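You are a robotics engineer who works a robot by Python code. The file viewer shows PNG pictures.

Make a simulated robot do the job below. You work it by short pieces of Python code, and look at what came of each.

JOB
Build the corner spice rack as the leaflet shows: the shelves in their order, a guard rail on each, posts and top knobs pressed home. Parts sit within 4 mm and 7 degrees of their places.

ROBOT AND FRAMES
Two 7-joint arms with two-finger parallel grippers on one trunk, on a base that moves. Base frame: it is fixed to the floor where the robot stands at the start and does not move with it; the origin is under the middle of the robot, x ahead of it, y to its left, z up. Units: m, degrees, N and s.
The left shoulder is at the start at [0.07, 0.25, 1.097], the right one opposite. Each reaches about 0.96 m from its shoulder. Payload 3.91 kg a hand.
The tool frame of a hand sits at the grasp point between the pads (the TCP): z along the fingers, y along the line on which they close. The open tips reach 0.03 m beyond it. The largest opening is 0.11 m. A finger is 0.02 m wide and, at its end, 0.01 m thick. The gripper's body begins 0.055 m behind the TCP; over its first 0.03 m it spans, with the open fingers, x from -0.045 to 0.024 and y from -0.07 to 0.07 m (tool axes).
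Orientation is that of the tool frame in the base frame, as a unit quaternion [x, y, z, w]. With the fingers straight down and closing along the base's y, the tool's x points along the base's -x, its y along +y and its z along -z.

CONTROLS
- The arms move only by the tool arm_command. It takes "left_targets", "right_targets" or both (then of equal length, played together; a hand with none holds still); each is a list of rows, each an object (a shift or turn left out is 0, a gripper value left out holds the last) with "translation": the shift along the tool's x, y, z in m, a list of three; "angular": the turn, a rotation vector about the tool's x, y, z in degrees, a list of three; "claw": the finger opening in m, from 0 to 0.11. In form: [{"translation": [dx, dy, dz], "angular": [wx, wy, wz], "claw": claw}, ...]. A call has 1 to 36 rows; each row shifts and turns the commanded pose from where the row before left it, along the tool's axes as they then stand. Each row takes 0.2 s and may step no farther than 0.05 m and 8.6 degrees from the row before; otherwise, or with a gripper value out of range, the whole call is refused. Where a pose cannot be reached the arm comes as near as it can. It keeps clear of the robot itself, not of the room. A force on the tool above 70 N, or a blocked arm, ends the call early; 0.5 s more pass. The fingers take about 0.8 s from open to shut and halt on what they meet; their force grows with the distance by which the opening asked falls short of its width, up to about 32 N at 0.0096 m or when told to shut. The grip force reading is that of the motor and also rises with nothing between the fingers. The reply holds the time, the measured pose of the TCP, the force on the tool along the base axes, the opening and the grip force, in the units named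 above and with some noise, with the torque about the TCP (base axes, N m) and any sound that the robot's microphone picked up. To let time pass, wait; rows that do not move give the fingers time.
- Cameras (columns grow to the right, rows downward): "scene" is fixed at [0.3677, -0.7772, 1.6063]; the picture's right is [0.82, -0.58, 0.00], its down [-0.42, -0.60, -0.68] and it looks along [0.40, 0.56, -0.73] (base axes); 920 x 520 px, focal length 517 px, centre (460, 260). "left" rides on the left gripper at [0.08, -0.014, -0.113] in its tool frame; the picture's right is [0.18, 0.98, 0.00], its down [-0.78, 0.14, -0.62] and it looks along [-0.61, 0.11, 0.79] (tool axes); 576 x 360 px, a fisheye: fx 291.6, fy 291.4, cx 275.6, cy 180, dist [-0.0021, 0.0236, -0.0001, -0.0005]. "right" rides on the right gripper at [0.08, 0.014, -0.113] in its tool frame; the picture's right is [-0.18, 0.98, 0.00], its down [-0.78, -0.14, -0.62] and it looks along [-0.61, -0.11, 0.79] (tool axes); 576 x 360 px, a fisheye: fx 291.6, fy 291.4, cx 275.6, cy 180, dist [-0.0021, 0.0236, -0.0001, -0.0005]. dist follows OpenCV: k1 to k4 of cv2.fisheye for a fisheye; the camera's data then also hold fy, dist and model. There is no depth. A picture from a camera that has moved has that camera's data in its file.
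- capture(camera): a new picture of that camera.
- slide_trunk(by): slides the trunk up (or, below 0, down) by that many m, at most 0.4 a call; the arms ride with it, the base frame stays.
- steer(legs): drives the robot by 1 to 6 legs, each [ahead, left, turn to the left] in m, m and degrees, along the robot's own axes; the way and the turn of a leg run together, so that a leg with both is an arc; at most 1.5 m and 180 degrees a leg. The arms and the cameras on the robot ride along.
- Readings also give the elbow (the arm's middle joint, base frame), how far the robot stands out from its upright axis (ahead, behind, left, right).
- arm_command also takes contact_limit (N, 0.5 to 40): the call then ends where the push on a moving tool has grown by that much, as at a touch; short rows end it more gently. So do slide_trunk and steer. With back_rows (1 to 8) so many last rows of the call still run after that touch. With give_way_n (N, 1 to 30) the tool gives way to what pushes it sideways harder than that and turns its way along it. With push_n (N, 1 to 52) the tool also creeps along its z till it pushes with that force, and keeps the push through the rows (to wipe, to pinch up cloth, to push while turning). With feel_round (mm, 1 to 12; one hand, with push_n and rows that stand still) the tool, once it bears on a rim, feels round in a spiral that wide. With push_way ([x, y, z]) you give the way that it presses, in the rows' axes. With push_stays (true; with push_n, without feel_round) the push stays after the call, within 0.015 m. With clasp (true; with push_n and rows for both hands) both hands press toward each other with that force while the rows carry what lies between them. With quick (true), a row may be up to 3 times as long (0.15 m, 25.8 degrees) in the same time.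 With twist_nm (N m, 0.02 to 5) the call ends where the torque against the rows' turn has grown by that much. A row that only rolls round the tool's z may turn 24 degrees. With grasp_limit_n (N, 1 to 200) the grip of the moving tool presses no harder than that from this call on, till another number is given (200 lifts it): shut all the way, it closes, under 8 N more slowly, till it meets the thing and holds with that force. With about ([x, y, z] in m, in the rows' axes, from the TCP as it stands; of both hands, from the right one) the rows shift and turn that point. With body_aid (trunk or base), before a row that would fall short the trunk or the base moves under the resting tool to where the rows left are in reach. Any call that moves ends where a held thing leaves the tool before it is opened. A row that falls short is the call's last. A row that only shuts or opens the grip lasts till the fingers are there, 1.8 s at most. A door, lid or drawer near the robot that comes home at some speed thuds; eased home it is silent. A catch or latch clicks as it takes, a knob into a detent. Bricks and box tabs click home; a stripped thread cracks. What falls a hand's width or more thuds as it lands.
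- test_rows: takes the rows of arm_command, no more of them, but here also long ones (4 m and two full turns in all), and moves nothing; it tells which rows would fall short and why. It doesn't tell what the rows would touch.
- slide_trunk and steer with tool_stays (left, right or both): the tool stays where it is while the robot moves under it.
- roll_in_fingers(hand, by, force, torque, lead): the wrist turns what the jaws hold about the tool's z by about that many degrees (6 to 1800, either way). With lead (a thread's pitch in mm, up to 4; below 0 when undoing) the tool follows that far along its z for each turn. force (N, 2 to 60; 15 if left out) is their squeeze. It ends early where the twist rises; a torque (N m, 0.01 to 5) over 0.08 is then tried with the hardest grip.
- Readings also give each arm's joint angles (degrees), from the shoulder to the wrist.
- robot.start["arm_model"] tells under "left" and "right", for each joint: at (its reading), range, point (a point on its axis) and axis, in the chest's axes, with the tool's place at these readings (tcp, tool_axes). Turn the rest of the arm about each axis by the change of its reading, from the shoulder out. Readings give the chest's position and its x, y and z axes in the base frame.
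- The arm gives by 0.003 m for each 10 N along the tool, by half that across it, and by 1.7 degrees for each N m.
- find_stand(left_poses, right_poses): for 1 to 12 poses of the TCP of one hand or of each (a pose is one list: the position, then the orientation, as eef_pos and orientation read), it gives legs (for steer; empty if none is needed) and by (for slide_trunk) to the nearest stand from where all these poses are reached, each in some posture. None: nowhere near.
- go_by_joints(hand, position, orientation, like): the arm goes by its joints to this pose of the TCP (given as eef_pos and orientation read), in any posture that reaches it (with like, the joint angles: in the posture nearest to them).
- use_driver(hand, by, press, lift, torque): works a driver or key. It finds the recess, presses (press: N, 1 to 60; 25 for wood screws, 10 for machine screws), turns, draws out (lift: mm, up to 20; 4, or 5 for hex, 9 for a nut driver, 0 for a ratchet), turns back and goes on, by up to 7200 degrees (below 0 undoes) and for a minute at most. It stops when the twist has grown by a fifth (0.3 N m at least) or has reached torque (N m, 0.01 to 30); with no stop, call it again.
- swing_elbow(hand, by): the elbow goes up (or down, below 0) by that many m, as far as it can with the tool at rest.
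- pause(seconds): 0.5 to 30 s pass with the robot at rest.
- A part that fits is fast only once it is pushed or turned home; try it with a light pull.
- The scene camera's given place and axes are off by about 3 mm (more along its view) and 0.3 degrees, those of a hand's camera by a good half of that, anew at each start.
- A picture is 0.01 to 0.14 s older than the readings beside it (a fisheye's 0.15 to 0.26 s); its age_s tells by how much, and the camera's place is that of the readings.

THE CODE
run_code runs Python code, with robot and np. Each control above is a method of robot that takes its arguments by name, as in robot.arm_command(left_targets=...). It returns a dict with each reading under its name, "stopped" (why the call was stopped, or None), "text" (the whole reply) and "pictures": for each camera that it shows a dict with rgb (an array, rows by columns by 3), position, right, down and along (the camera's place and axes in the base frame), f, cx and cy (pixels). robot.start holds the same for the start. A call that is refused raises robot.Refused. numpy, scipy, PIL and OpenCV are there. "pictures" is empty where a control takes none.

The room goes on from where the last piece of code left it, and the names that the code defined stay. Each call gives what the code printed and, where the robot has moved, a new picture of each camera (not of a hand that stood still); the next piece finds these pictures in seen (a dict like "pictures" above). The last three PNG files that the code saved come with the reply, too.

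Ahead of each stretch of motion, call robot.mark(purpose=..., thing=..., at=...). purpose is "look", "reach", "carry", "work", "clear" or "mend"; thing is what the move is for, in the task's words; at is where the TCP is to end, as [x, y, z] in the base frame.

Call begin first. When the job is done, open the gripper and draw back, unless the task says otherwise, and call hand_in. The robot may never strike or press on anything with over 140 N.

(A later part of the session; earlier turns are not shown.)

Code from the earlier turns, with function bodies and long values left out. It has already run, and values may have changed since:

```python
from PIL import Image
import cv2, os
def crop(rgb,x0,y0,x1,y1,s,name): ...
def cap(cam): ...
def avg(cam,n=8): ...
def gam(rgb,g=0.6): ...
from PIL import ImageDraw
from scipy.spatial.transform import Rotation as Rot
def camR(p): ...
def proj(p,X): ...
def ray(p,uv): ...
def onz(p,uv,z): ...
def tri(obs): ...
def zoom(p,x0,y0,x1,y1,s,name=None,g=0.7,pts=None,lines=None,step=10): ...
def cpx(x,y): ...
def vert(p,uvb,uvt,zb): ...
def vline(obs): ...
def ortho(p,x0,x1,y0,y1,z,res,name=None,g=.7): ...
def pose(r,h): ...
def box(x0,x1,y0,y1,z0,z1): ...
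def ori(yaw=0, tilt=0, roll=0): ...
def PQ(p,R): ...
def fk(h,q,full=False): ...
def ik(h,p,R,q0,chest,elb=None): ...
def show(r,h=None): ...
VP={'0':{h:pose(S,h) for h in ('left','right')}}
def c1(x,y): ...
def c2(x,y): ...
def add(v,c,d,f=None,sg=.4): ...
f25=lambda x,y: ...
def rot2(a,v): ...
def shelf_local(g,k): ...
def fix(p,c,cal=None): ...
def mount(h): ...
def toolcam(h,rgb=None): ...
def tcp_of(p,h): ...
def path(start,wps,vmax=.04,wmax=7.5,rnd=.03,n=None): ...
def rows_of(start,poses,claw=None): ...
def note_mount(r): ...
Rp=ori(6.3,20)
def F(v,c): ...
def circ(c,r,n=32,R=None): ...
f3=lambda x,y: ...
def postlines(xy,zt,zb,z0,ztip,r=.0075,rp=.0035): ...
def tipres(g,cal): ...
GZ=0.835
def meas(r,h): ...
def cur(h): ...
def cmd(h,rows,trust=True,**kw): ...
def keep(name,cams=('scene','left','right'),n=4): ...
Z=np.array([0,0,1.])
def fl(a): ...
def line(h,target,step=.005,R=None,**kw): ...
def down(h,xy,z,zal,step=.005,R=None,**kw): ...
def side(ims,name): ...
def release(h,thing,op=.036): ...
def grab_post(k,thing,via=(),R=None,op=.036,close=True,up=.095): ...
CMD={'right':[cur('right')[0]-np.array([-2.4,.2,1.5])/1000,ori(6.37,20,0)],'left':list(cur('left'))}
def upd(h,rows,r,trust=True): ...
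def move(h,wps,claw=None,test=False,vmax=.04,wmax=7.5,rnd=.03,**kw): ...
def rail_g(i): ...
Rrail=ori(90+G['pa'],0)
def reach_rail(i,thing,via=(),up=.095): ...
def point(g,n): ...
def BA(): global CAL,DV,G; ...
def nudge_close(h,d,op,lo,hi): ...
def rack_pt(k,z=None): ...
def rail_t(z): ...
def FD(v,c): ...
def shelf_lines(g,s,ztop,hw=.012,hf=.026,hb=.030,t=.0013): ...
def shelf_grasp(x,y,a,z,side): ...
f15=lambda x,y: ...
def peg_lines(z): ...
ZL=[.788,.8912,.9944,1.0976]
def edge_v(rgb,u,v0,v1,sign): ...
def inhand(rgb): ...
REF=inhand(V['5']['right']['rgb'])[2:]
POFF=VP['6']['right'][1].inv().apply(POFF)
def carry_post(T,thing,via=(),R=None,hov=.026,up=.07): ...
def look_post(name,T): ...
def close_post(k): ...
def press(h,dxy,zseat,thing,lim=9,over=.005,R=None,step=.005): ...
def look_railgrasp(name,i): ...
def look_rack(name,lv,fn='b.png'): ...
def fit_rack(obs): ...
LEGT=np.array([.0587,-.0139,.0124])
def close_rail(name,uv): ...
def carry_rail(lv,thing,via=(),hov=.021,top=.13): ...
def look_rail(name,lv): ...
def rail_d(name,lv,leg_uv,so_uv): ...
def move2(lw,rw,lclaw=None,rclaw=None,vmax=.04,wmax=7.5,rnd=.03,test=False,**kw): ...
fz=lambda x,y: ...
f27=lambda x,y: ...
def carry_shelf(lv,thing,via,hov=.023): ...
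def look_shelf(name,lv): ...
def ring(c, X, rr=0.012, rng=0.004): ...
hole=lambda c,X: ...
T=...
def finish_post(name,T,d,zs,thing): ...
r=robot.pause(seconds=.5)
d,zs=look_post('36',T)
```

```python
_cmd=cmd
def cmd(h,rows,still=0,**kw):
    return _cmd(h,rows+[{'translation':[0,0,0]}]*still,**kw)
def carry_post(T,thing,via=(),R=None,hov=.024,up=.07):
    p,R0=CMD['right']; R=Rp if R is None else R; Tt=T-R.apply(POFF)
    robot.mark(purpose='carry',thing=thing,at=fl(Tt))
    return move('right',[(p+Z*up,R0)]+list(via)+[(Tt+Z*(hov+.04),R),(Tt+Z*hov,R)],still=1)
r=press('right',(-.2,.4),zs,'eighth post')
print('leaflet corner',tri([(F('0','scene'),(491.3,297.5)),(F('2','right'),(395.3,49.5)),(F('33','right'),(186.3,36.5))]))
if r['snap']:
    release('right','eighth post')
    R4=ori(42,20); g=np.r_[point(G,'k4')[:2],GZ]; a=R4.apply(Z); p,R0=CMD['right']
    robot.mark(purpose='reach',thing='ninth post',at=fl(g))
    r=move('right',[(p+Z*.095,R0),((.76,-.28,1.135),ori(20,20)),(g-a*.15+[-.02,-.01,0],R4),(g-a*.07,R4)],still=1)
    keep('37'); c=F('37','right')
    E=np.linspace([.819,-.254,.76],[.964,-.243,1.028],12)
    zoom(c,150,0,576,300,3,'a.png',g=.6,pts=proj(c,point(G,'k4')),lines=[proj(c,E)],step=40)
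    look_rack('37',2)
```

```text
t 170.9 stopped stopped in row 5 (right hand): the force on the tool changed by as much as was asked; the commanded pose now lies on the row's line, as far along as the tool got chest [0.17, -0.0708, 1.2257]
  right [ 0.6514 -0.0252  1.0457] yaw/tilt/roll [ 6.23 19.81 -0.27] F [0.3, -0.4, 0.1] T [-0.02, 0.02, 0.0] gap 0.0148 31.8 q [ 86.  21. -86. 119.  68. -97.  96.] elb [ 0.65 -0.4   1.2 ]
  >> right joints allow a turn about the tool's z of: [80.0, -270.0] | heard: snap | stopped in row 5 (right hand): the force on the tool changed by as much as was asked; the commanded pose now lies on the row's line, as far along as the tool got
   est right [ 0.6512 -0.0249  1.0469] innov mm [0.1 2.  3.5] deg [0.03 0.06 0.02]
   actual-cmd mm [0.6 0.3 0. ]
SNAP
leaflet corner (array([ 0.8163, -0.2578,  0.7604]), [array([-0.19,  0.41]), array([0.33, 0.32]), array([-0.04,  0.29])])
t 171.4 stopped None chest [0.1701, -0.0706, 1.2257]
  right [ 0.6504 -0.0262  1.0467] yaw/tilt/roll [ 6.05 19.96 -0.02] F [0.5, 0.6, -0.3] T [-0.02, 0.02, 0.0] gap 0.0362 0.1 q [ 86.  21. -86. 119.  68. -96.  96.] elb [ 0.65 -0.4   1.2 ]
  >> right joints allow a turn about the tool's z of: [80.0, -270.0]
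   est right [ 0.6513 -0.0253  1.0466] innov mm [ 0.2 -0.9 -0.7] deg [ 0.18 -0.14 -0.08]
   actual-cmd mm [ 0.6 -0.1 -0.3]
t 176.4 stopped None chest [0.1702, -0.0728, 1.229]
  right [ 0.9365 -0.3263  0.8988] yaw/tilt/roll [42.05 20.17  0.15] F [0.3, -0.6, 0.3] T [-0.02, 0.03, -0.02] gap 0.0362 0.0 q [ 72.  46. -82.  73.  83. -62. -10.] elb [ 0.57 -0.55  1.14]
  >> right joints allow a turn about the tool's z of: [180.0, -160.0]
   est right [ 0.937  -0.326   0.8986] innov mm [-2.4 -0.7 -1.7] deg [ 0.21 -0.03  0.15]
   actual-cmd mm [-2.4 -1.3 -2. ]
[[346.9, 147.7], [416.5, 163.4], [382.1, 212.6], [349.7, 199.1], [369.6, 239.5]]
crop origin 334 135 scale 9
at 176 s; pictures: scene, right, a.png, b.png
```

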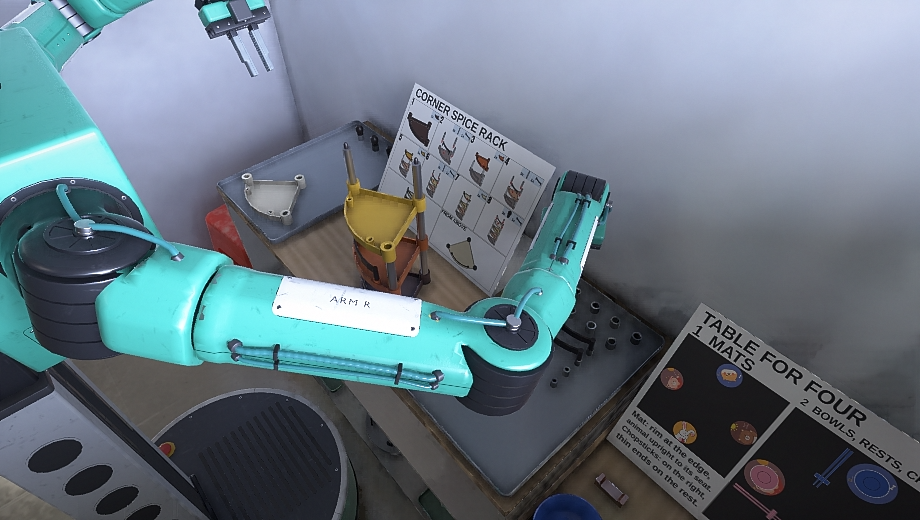

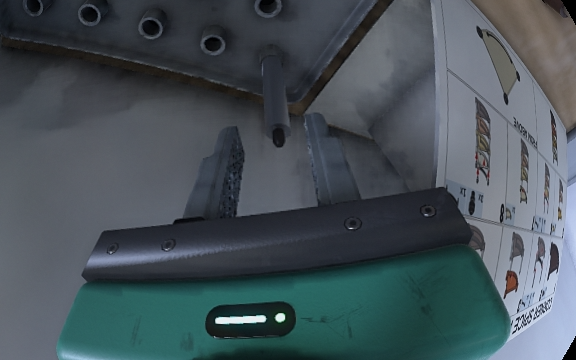

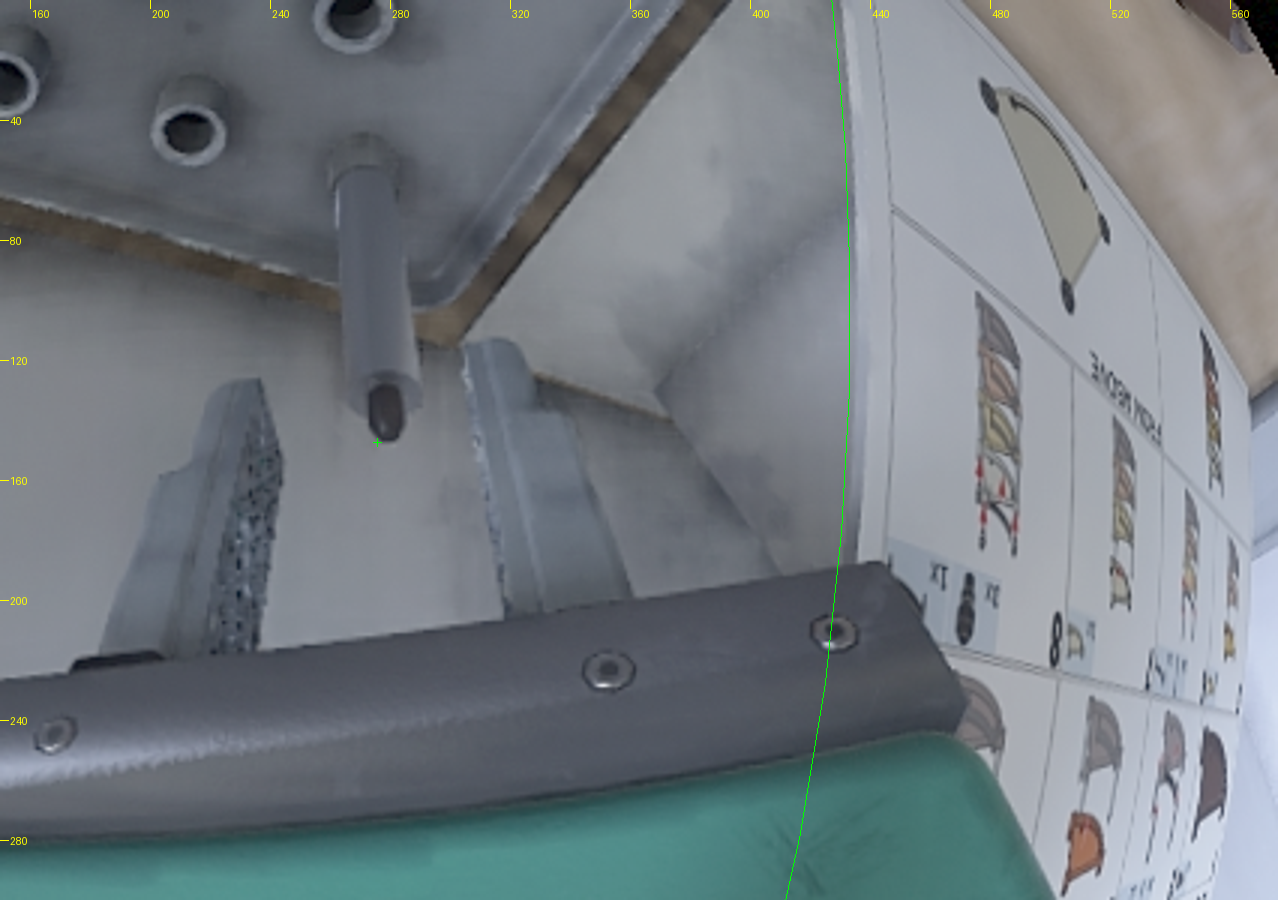

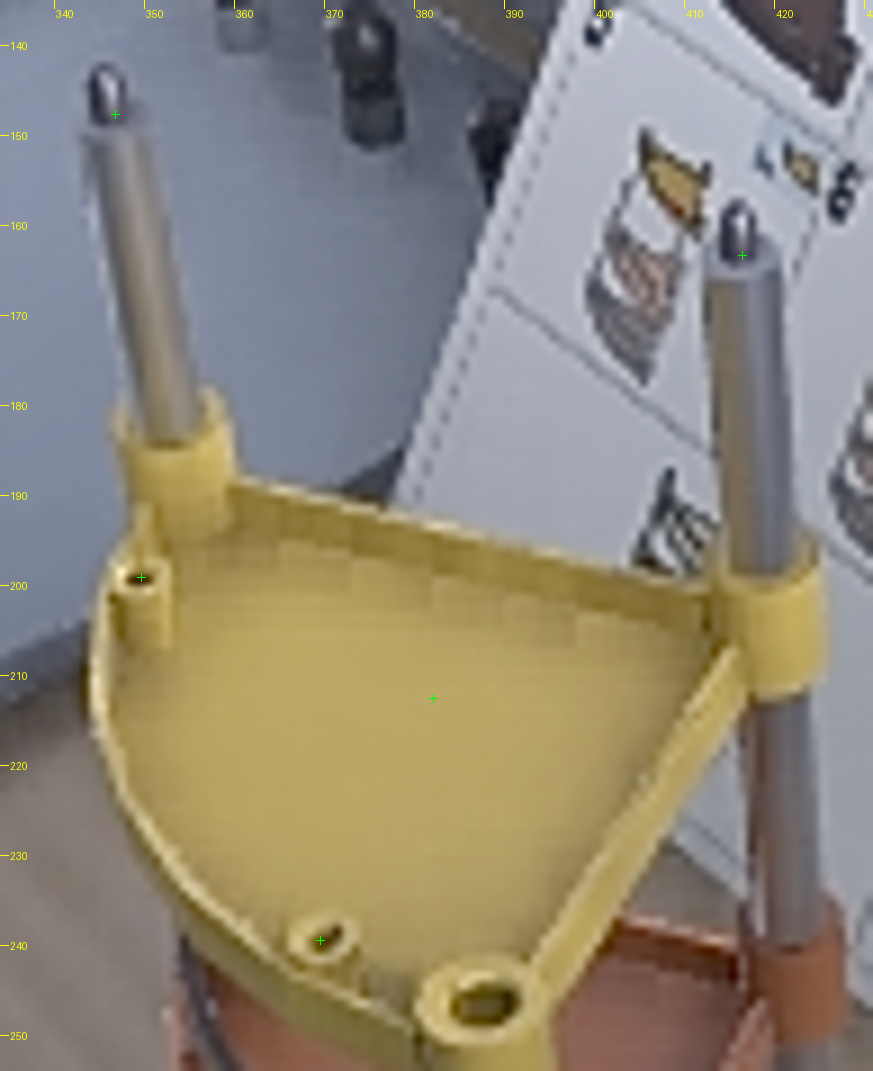

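```python
c=F('37','right'); X=onz(c,(278.6,145.3),G['pz']); print(X-point(G,'k4'))
g=np.r_[X[:2],GZ]; st=cur('right')
r=cmd('right',rows_of(st,path(st,[(g,R4)],vmax=.025)))
assert not r['stopped']
r=nudge_close('right',(0,0,0),.024,.013,.017)
G['Ax'],G['Ay'],G['Aa']=.7282,-.1368,-10.15
T=rack_pt('r',ZL[2])
carry_post(T,'ninth post',via=[((.86,-.37,.98),R4),((.70,-.30,1.11),R4)],R=R4,up=.045)
d,zs=look_post('38',T)
```

```text
[-0.0025  0.0004  0.    ]
t 178.0 stopped None chest [0.1701, -0.0727, 1.229]
  right [ 0.9573 -0.3078  0.8378] yaw/tilt/roll [42.05 20.17  0.15] F [-0.2, 0.7, 0.3] T [-0.03, -0.04, 0.01] gap 0.0362 0.2 q [ 67.  39. -81.  63.  82. -57. -14.] elb [ 0.58 -0.52  1.11]
  >> right joints allow a turn about the tool's z of: [190.0, -150.0]
   est right [ 0.9575 -0.3071  0.8372] innov mm [2.6 1.1 2.2] deg [0.21 0.   0.08]
   actual-cmd mm [0.2 0.  0.2]
t 178.5 stopped None chest [0.1702, -0.0727, 1.229]
  right [ 0.9575 -0.3078  0.8376] yaw/tilt/roll [42.05 20.17  0.15] F [-0.3, -0.3, -0.5] T [-0.03, 0.02, 0.0] gap 0.015 32.3 q [ 67.  39. -81.  63.  82. -57. -14.] elb [ 0.58 -0.52  1.11]
  >> right joints allow a turn about the tool's z of: [190.0, -150.0]
   est right [ 0.9576 -0.3071  0.8371] innov mm [ 0.2 -0.  -0.2] deg [-0.01  0.03 -0.  ]
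   actual-cmd mm [0.3 0.  0.1]
t 182.4 stopped None chest [0.1715, -0.0712, 1.2273]
  right [ 0.6164 -0.2117  1.0702] yaw/tilt/roll [42.02 19.99 -0.02] F [-0.3, -0.3, 0.8] T [-0.01, 0.0, 0.01] gap 0.0149 32.0 q [ 84.  59. -78. 139.  79. -82.  44.] elb [ 0.52 -0.62  1.21]
  >> right joints allow a turn about the tool's z of: [130.0, -210.0]
   est right [ 0.6156 -0.2118  1.0712] innov mm [-1.5  4.8 -3.2] deg [-0.31  0.   -0.04]
   actual-cmd mm [-1.1  2.8 -2.2]
inhand [ -3.21   5.17  82.3  207.24] hole [ 0.6171 -0.2144  0.9948] 6.5296555 d [ 3.2 -1.4] zseat 1.044428358672418
at 182 s; pictures: scene, right, a.png
```

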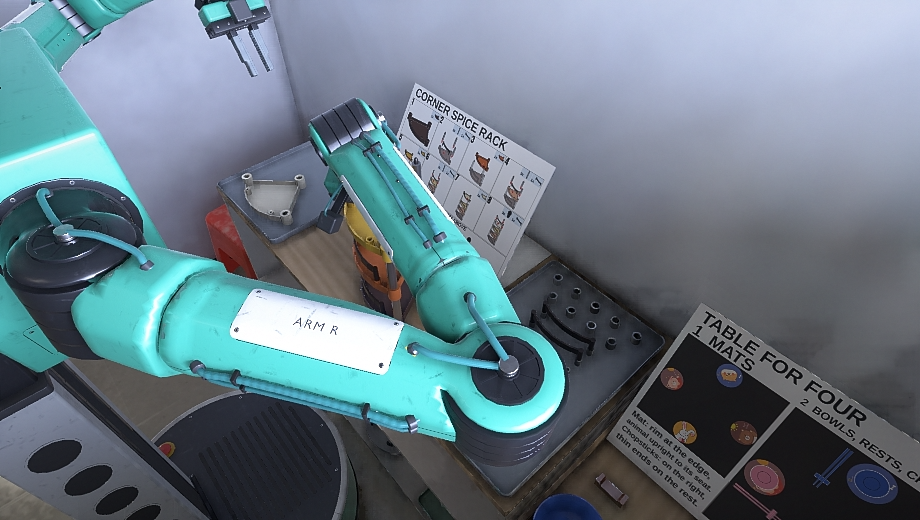

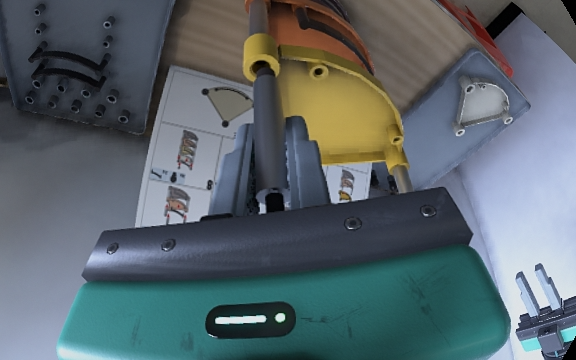

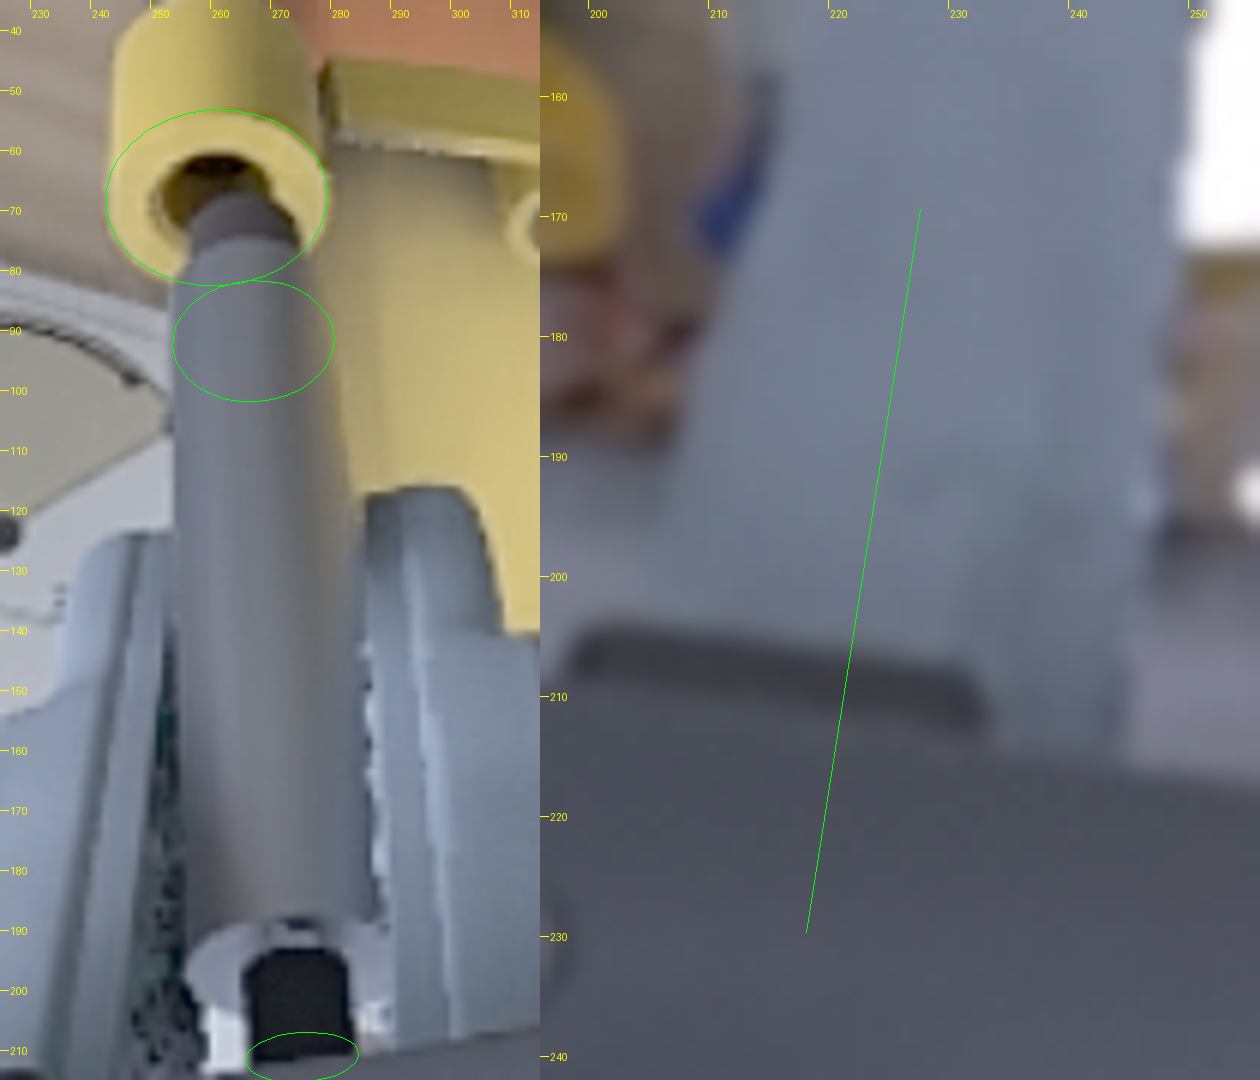

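```python
def inhand(rgb):
    vb=edge_v(rgb,267,71,90,1); vt=edge_v(rgb,273,191,206,-1)
    dx,dz=np.linalg.solve([[1.27,1.03],[1.,2.07]],[vb-REF[0],vt-REF[1]]); return np.round([dx,dz,vb,vt],2)
d,zs=look_post('38',T)
c=F('38','right'); p,R=cur('right'); ih=inhand(c['rgb']); B=p+R.apply(POFF)+np.r_[rot2(42,(ih[0],0)),ih[1]]/1000
zoom(c,235,45,300,105,14,'b.png',g=.6,lines=[proj(c,L) for L in [circ(B,.0078),circ(B-Z*.009,.0055),circ([*B[:2],T[2]],.012)]])
```

```text
inhand [ -3.78  -1.52  74.7  192.84] hole [ 0.6171 -0.2144  0.9948] 6.502384 d [ 3.6 -1. ] zseat 1.0511183586724178
at 182 s; pictures: a.png, b.png
```

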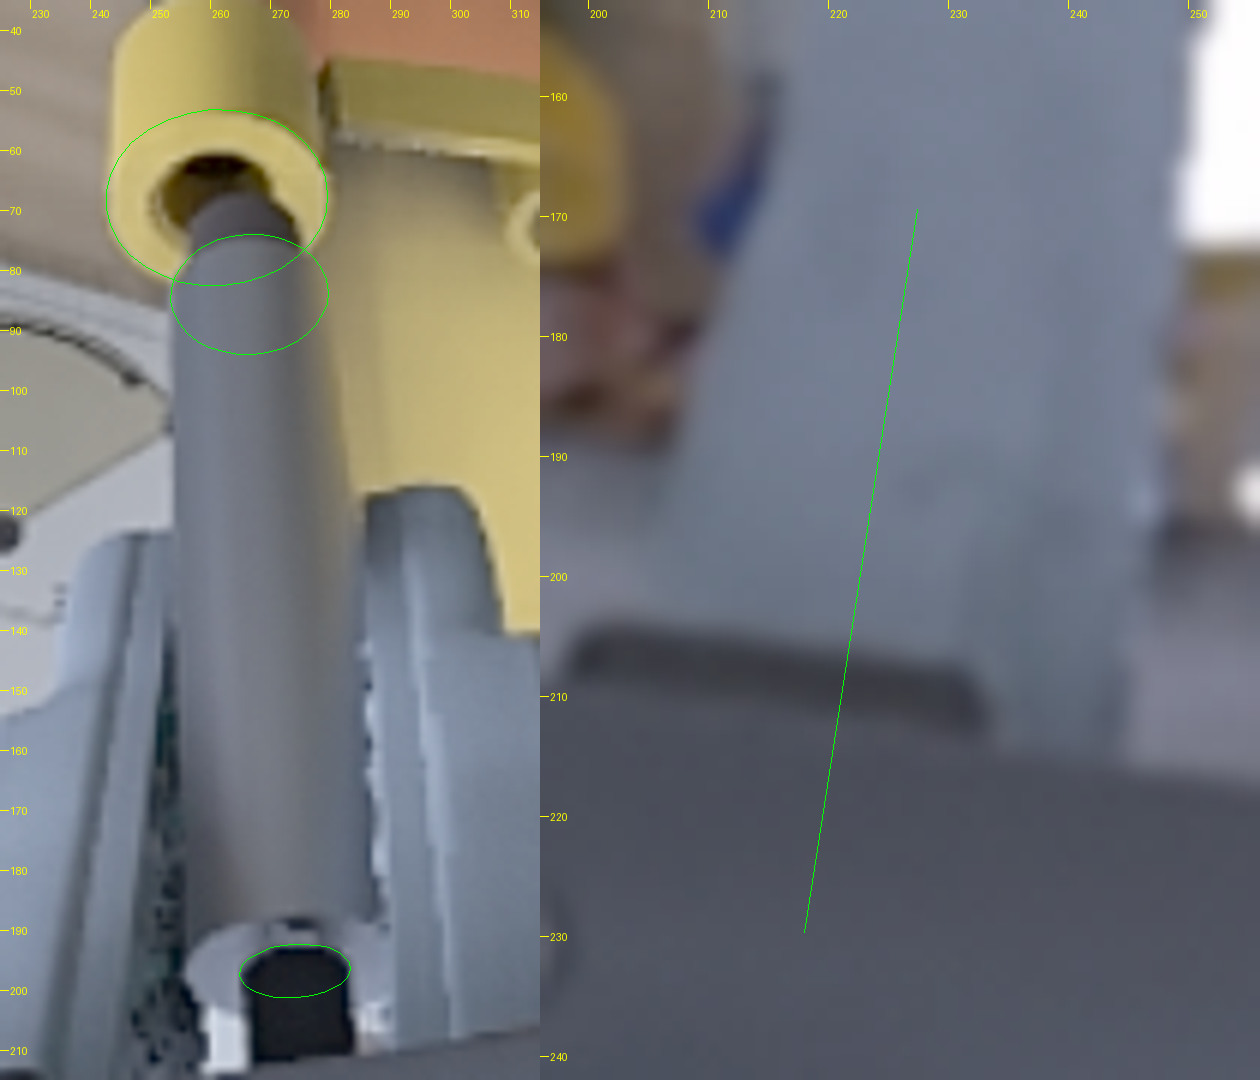

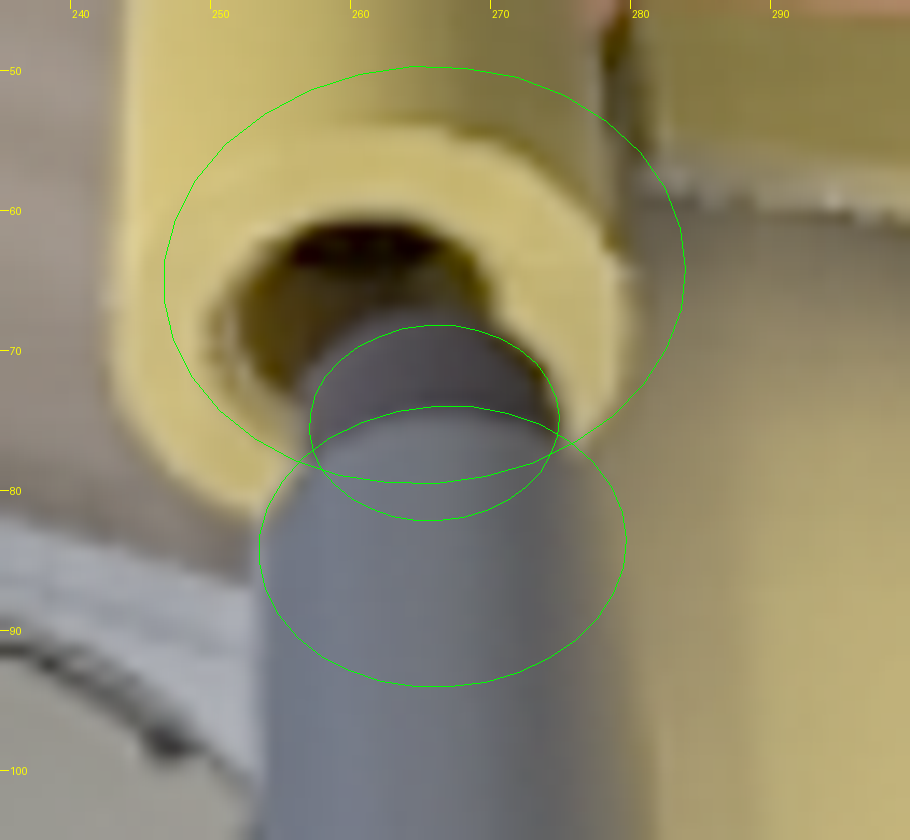

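```python
p,R=cur('right'); line('right',p+np.r_[.0032,-.0005,-.002],step=.005,still=2)
d,zs=look_post('39',T); assert np.linalg.norm(d)<2
r=press('right',np.array(d)*.8+[.1,.6],zs,'ninth post',over=.006)
def reach_rail(i,thing,via=(),up=.095):
    p,R0=CMD['right']; g=rail_g(i)
    robot.mark(purpose='reach',thing=thing,at=fl(g)); print('aim',g)
    return move('right',([(p+Z*up,R0)] if up else [])+list(via)+[(g+Z*.075,Rrail),(g,Rrail)],claw=lambda i,n:.02 if (i>4 or not up) else None,still=1)
if r['snap']:
    release('right','ninth post')
    r=reach_rail(2,'third guard rail',via=[((.70,-.31,1.11),ori(65,12))],up=.085)
    look_railgrasp('40',2); look_rack('40',2)
```

```text
t 183.1 stopped None chest [0.1716, -0.0713, 1.2273]
  right [ 0.6199 -0.2128  1.0713] yaw/tilt/roll [42.02 19.99 -0.02] F [-0.4, -0.9, 0.1] T [-0.01, -0.03, 0.02] gap 0.0149 32.0 q [ 84.  59. -79. 139.  79. -82.  44.] elb [ 0.52 -0.62  1.21]
  >> right joints allow a turn about the tool's z of: [130.0, -210.0]
   est right [ 0.6195 -0.2125  1.0698] innov mm [ 1.3 -0.4  1.2] deg [-0.02 -0.01 -0.04]
   actual-cmd mm [-0.4  2.4 -1.5]
inhand [ -3.76  -1.53  74.71 192.83] hole [ 0.6176 -0.2139  0.9948] 5.7305927 d [0.2 0.2] zseat 1.0511284944610226
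t 184.9 stopped stopped in row 5 (right hand): the force on the tool changed by as much as was asked; the commanded pose now lies on the row's line, as far along as the tool got chest [0.1715, -0.0711, 1.2272]
  right [ 0.6209 -0.214   1.051 ] yaw/tilt/roll [42.16 20.16  0.13] F [0.0, 2.1, -1.5] T [0.01, 0.0, 0.0] gap 0.0149 31.7 q [ 81.  60. -80. 138.  75. -80.  43.] elb [ 0.51 -0.62  1.2 ]
  >> right joints allow a turn about the tool's z of: [130.0, -210.0] | heard: snap | stopped in row 5 (right hand): the force on the tool changed by as much as was asked; the commanded pose now lies on the row's line, as far along as the tool got
   est right [ 0.6204 -0.2138  1.0502] innov mm [ 0.7 -2.1  5.1] deg [ 0.2  -0.07  0.1 ]
   actual-cmd mm [0.2 0.2 0. ]
SNAP
t 185.6 stopped None chest [0.1716, -0.0713, 1.2273]
  right [ 0.6198 -0.2158  1.05  ] yaw/tilt/roll [42.16 20.06  0.17] F [-0.3, -0.1, -0.5] T [0.0, 0.01, 0.01] gap 0.0357 0.1 q [ 81.  60. -80. 139.  75. -80.  43.] elb [ 0.51 -0.63  1.2 ]
  >> right joints allow a turn about the tool's z of: [130.0, -210.0]
   est right [ 0.6204 -0.2147  1.0501] innov mm [ 0.1 -1.8 -0.4] deg [-0.04  0.08  0.05]
   actual-cmd mm [ 0.2 -0.6 -0.2]
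aim [ 0.8299 -0.4231  0.825 ]
t 189.2 stopped None chest [0.1722, -0.0711, 1.2277]
  right [ 0.8291 -0.4232  0.8242] yaw/tilt/roll [96.    0.01  0.16] F [0.3, -0.2, 0.0] T [0.0, 0.01, 0.0] gap 0.02 0.0 q [ 68.  55. -88.  81.  79. -72. -62.] elb [ 0.52 -0.6   1.14]
  >> right joints allow a turn about the tool's z of: [230.0, -110.0]
   est right [ 0.8298 -0.4236  0.8248] innov mm [-1.  -1.1  0.6] deg [-0.14  0.11 -0.33]
   actual-cmd mm [-0.1 -0.5 -0.2]
off [0.1319 0.5604 0.1845]
[[346.4, 147.2], [416.0, 162.8], [381.8, 211.8], [349.3, 198.5], [369.2, 238.8]]
crop origin 334 135 scale 9
at 189 s; pictures: scene, right, a.png, b.png
```

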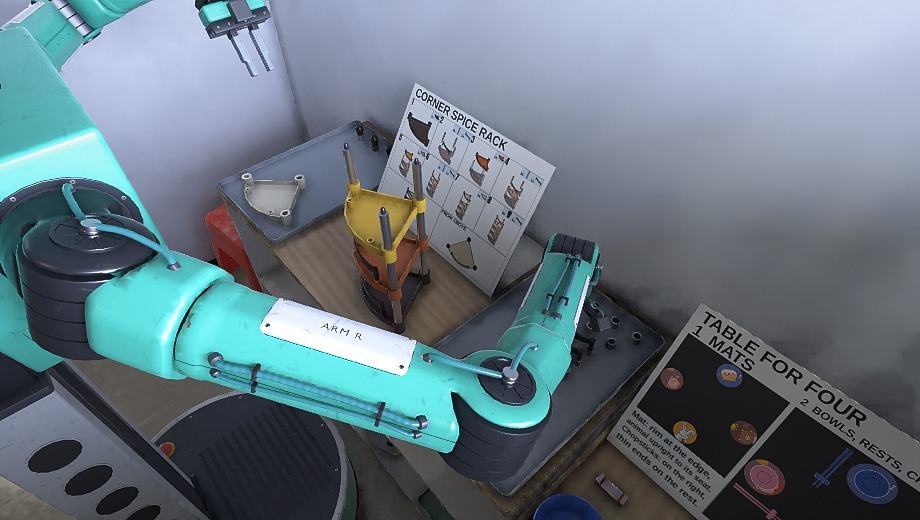

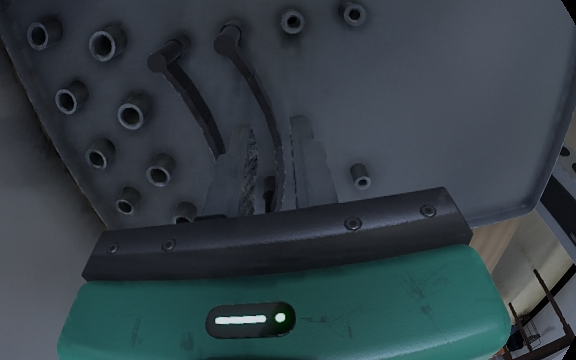

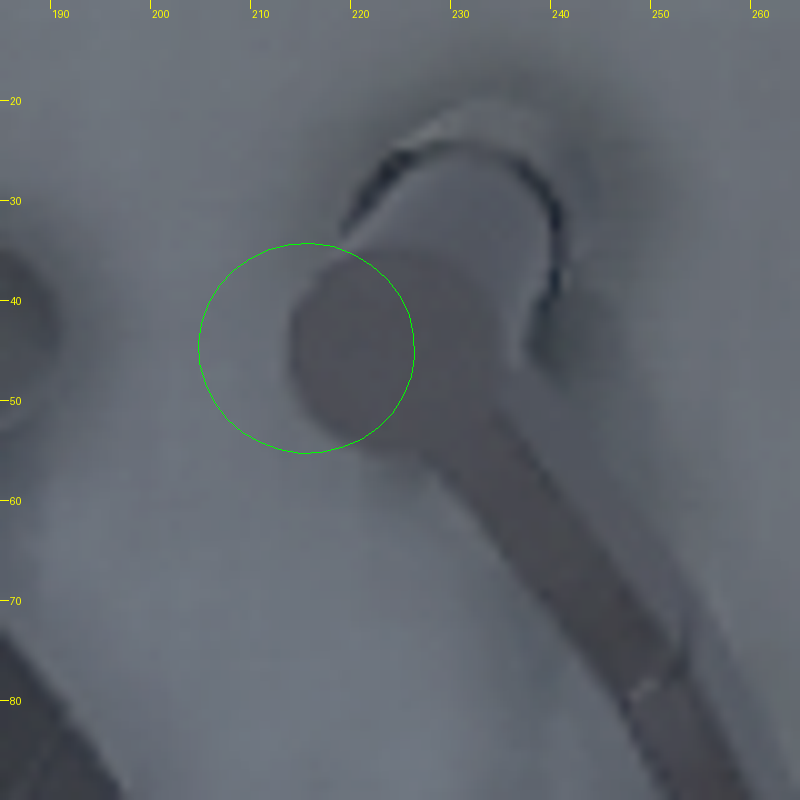

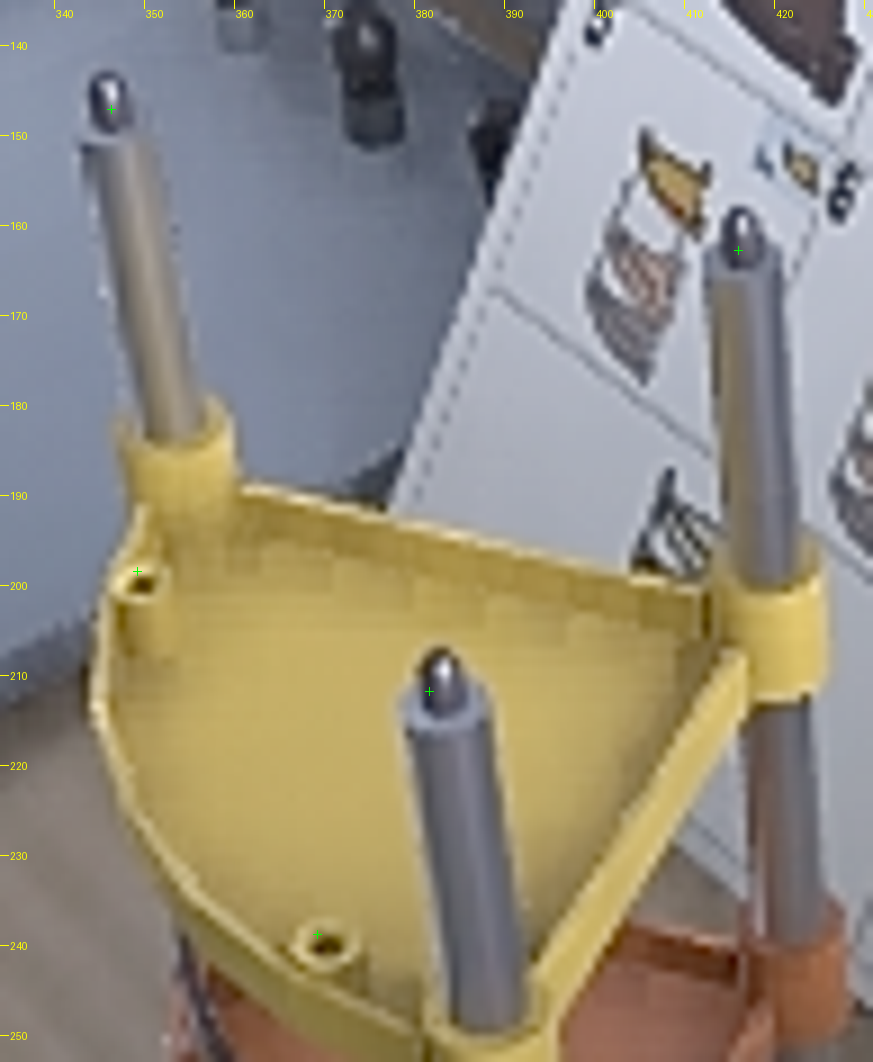

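```python
ZL[2]=.9942; ZL[3]=1.0973
c=F('40','scene'); fz=lambda x,y:(334+x/9,135+y/9)
o={'l':(112,120),'c':(743,259),'r':(444,705),'1':(143,584),'2':(324,944)}
for k in o:
    z=ZL[2]+(.076 if k in 'lcr' else -.008); print(k,(onz(c,fz(*o[k]),z)-rack_pt(k,z))*1000)
fit_rack([(c,k,ZL[2]+(.076 if k in 'lcr' else -.008),fz(*uv),.5 if k in 'lcr' else .25) for k,uv in o.items()])
def close_rail(name,uv):
    c=F(name,'right'); p,R=cur('right'); d=(onz(c,uv,G['gz'])-(p+R.apply(LEGT)))*1000; print(d); d[2]*=.6; d[0]+=.6
    rows=rows_of((p,R),[(p+d/1000,R)],claw=.016)+[{'claw':0.0}]
    r=cmd('right',rows); assert .002<r['right_finger_gap']<.006; return r
close_rail('40',(224.6,45.0))
def carry_rail(lv,thing,via=(),hov=.019,top=.13):
    p,R0=CMD['right']; T=rail_t(ZL[lv]+.0356); R=ori(90+G['Aa']-.2,0); print('aim',T)
    wps=[(p+Z*.07,R0)]+list(via)+[(T+Z*top,R),(T+Z*hov,R)]
    t=move('right',wps,test=True); assert 'every row' in t['text']
    robot.mark(purpose='carry',thing=thing,at=fl(T))
    return move('right',wps,still=1)
r=carry_rail(2,'third guard rail',via=[((.71,-.34,1.158),ori(90,0))])
def look_rail2(name,lv):
    look_rail(name,lv)
    c=F(name,'right'); zoom(c,70,105,150,185,10,'b.png',lines=[proj(c,circ(rack_pt('c',ZL[lv]),.012))])
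look_rail2('41',2)
```

```text
l [-1.2943 -2.3881  0.    ]
c [-0.3442 -2.2525  0.    ]
r [ 0.5072 -3.912   0.    ]
1 [-0.5827 -3.3919  0.    ]
2 [ 0.0636 -2.4205  0.    ]
rack [ 0.728  -0.139  -9.7786] [ 0.6  0.   0.2 -0.1 -0.8 -0.6 -0.7 -0.5  0.7  0.8]
[-3.601   1.4177 -0.3683]
t 189.9 stopped None chest [0.1725, -0.0714, 1.2277]
  right [ 0.8277 -0.4233  0.8254] yaw/tilt/roll [96.16 -0.02 -0.32] F [4.4, -2.2, 0.5] T [-0.02, -0.2, 0.12] gap 0.0038 31.8 q [ 67.  55. -88.  82.  79. -72. -62.] elb [ 0.52 -0.61  1.13]
  >> right joints allow a turn about the tool's z of: [230.0, -110.0]
   est right [ 0.8274 -0.4228  0.825 ] innov mm [ 1.4 -1.2  0.9] deg [-0.04 -0.39  0.1 ]
   actual-cmd mm [ 0.5 -1.   0.2]
aim [ 0.6013 -0.1172  1.0298]
21 every row is in reach
t 194.5 stopped None chest [0.171, -0.0696, 1.2287]
  right [ 0.6025 -0.1161  1.0488] yaw/tilt/roll [79.86  0.32  0.03] F [0.2, -0.2, 0.6] T [-0.02, -0.01, 0.04] gap 0.0036 32.5 q [ 88.  35. -86. 126.  90. -93.  17.] elb [ 0.62 -0.49  1.22]
  >> right joints allow a turn about the tool's z of: [150.0, -180.0]
   est right [ 0.6027 -0.1166  1.0488] innov mm [1.1 1.6 0.1] deg [ 0.3   0.05 -0.04]
   actual-cmd mm [ 1.3  0.5 -0. ]
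at 195 s; pictures: scene, right, a.png, b.png
```

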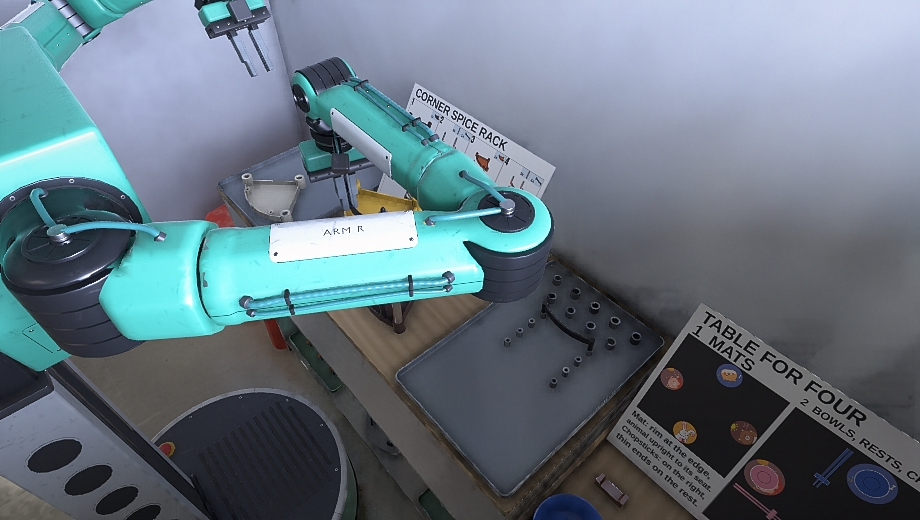

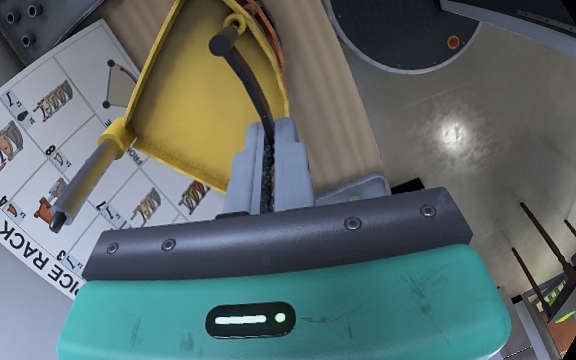

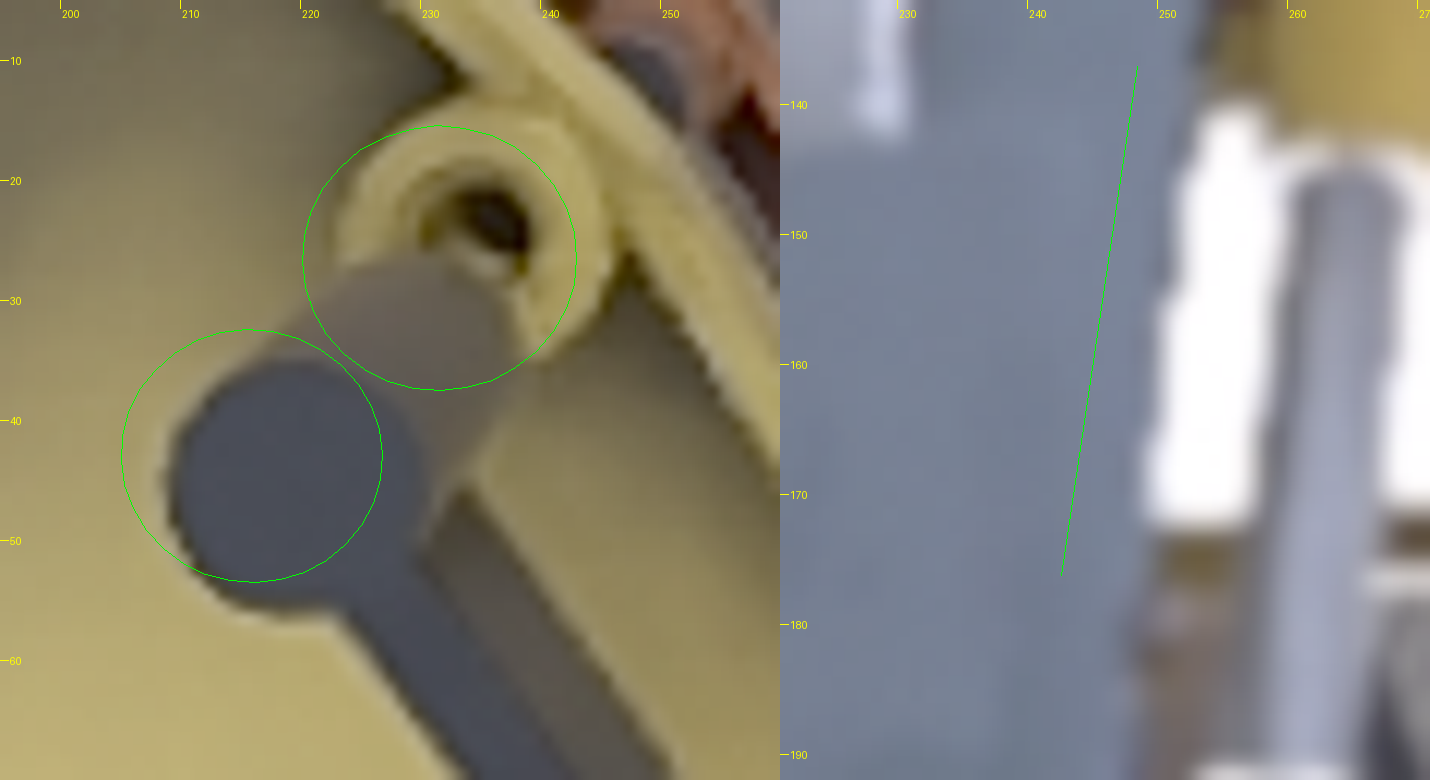

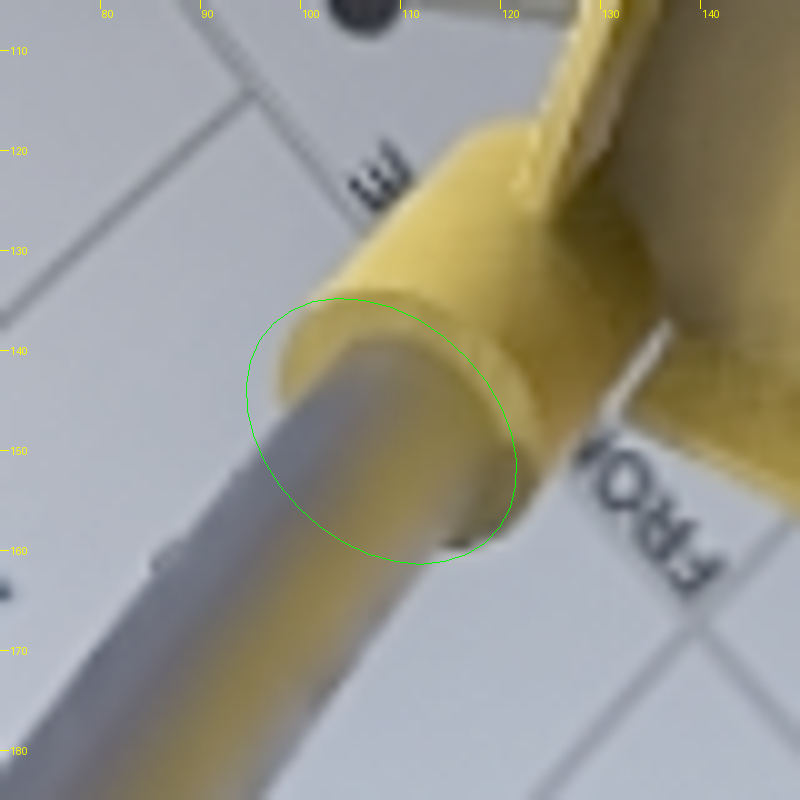

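```python
c=F('41','right'); p,R=cur('right'); z=ZL[2]-.008
so=onz(c,(234.6,24.4),z); Cc=onz(c,(110.8,146.8),ZL[2]); leg=onz(c,(219.7,45.8),p[2]-.0126)
aa=np.degrees(np.arctan2(*(so-Cc)[1::-1])-np.arctan2(-G['ry'],G['rx'])); far=so+np.r_[rot2(aa,(0,2*G['ry'])),0]
print('yaw',aa,np.linalg.norm((so-Cc)[:2]),'tool: near so',R.inv().apply(so-p),'far so',R.inv().apply(far-p),'leg',R.inv().apply(leg-p))
ims=[]
for k in ('12','24','40','41'):
    c=F(k,'right'); pp,RR=VP[k]['right']; xs=np.arange(.068,0,-.0001); ys=np.arange(-.022,.008,.0001); A,B=np.meshgrid(xs,ys,indexing='ij')
    uv=proj(c,pp+RR.apply(np.c_[A.ravel(),B.ravel(),np.full(A.size,.0125)])).reshape(*A.shape,2).astype(np.float32)-.5
    im=Image.fromarray(cv2.remap(gam(c['rgb'],.5),uv[...,0],uv[...,1],cv2.INTER_CUBIC)); dr=ImageDraw.Draw(im)
    an=np.radians([0,9,18,27])
    for rr in (.1268,.1308): dr.line([((rr*np.cos(a)-.1284+.022)/.0001,(.068-rr*np.sin(a))/.0001) for a in an],fill=(0,255,0))
    ims.append(im)
side(ims,'a.png')
c=F('41','scene'); zoom(c,325,170,385,225,14,'b.png',lines=[proj(c,[rack_pt('1',z),rack_pt('1',z+.05)])])
```

```text
yaw -9.475269761131203 0.12652924150061634 tool: near so [ 0.0598 -0.0118  0.0623] far so [-0.0571 -0.0106  0.0628] leg [ 0.0571 -0.0126  0.0124]
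at 195 s; pictures: a.png, b.png
```

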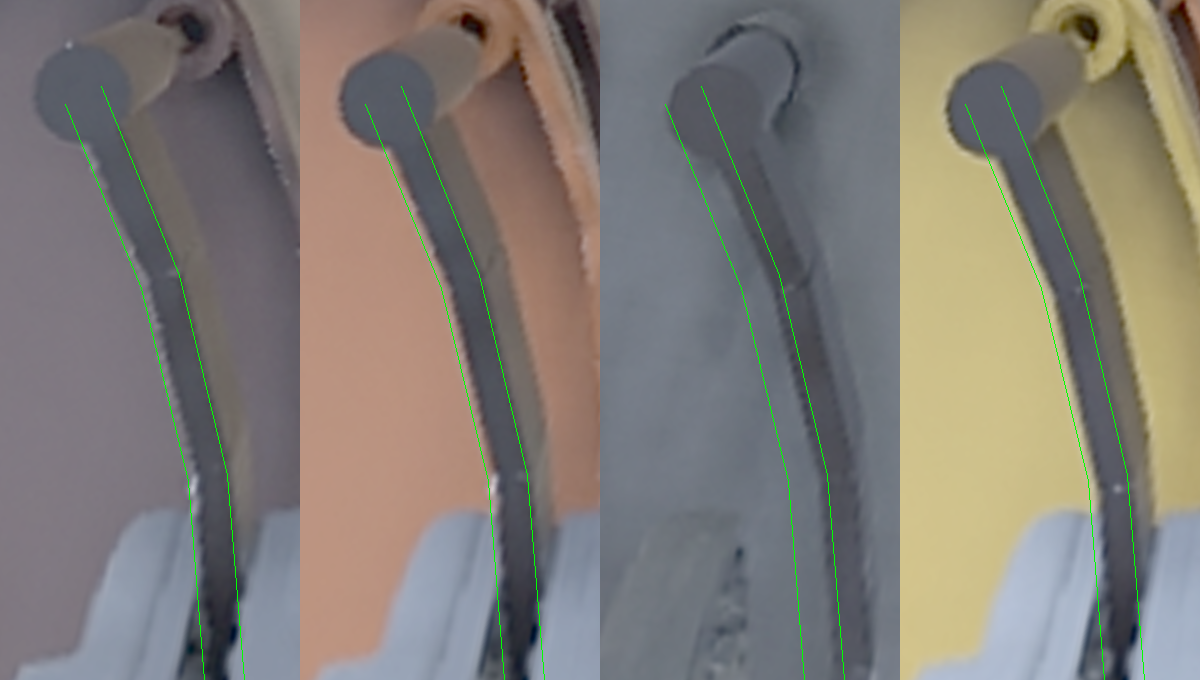

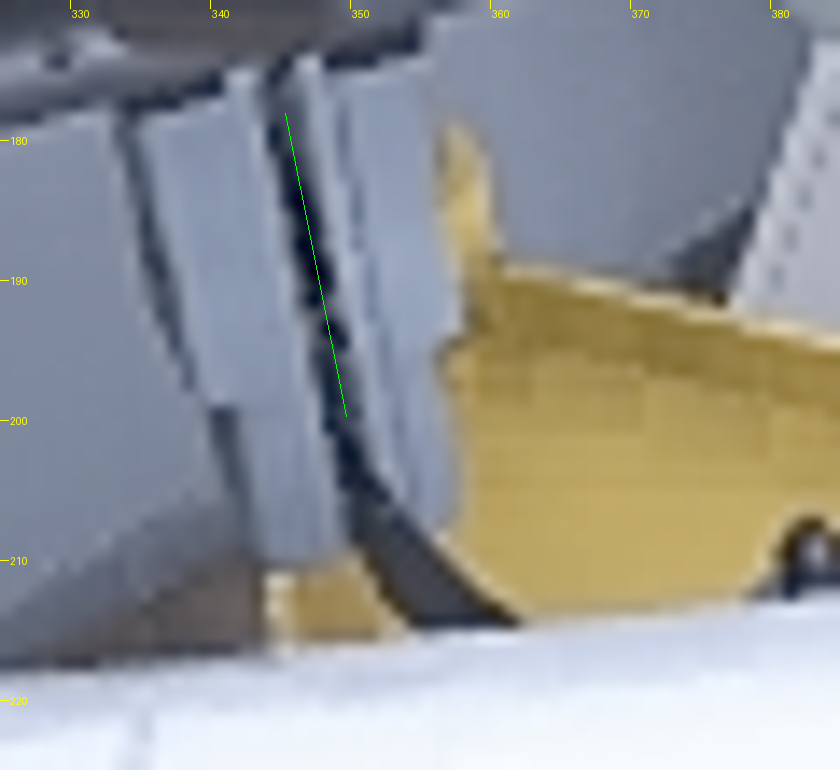

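```python
p,R=cur('right'); dd=R.apply([.0022,.0016,0]); dd[2]=-.003
r=line('right',p+dd,step=.005,R=Rot.from_euler('z',.9,degrees=True)*R,still=2)
look_rail2('42',2)
```

```text
t 195.2 stopped None chest [0.1709, -0.0695, 1.2287]
  right [ 0.5983 -0.1186  1.046 ] yaw/tilt/roll [80.83  0.16  0.01] F [0.5, 0.1, -0.1] T [-0.01, 0.01, -0.02] gap 0.0036 32.0 q [ 88.  35. -86. 126.  90. -93.  16.] elb [ 0.62 -0.49  1.22]
  >> right joints allow a turn about the tool's z of: [150.0, -180.0]
   est right [ 0.5999 -0.1185  1.0457] innov mm [-1.9 -0.  -0.1] deg [-0.06  0.03  0.03]
   actual-cmd mm [ 0.3  0.5 -0.1]
at 195 s; pictures: scene, right, a.png, b.png
```

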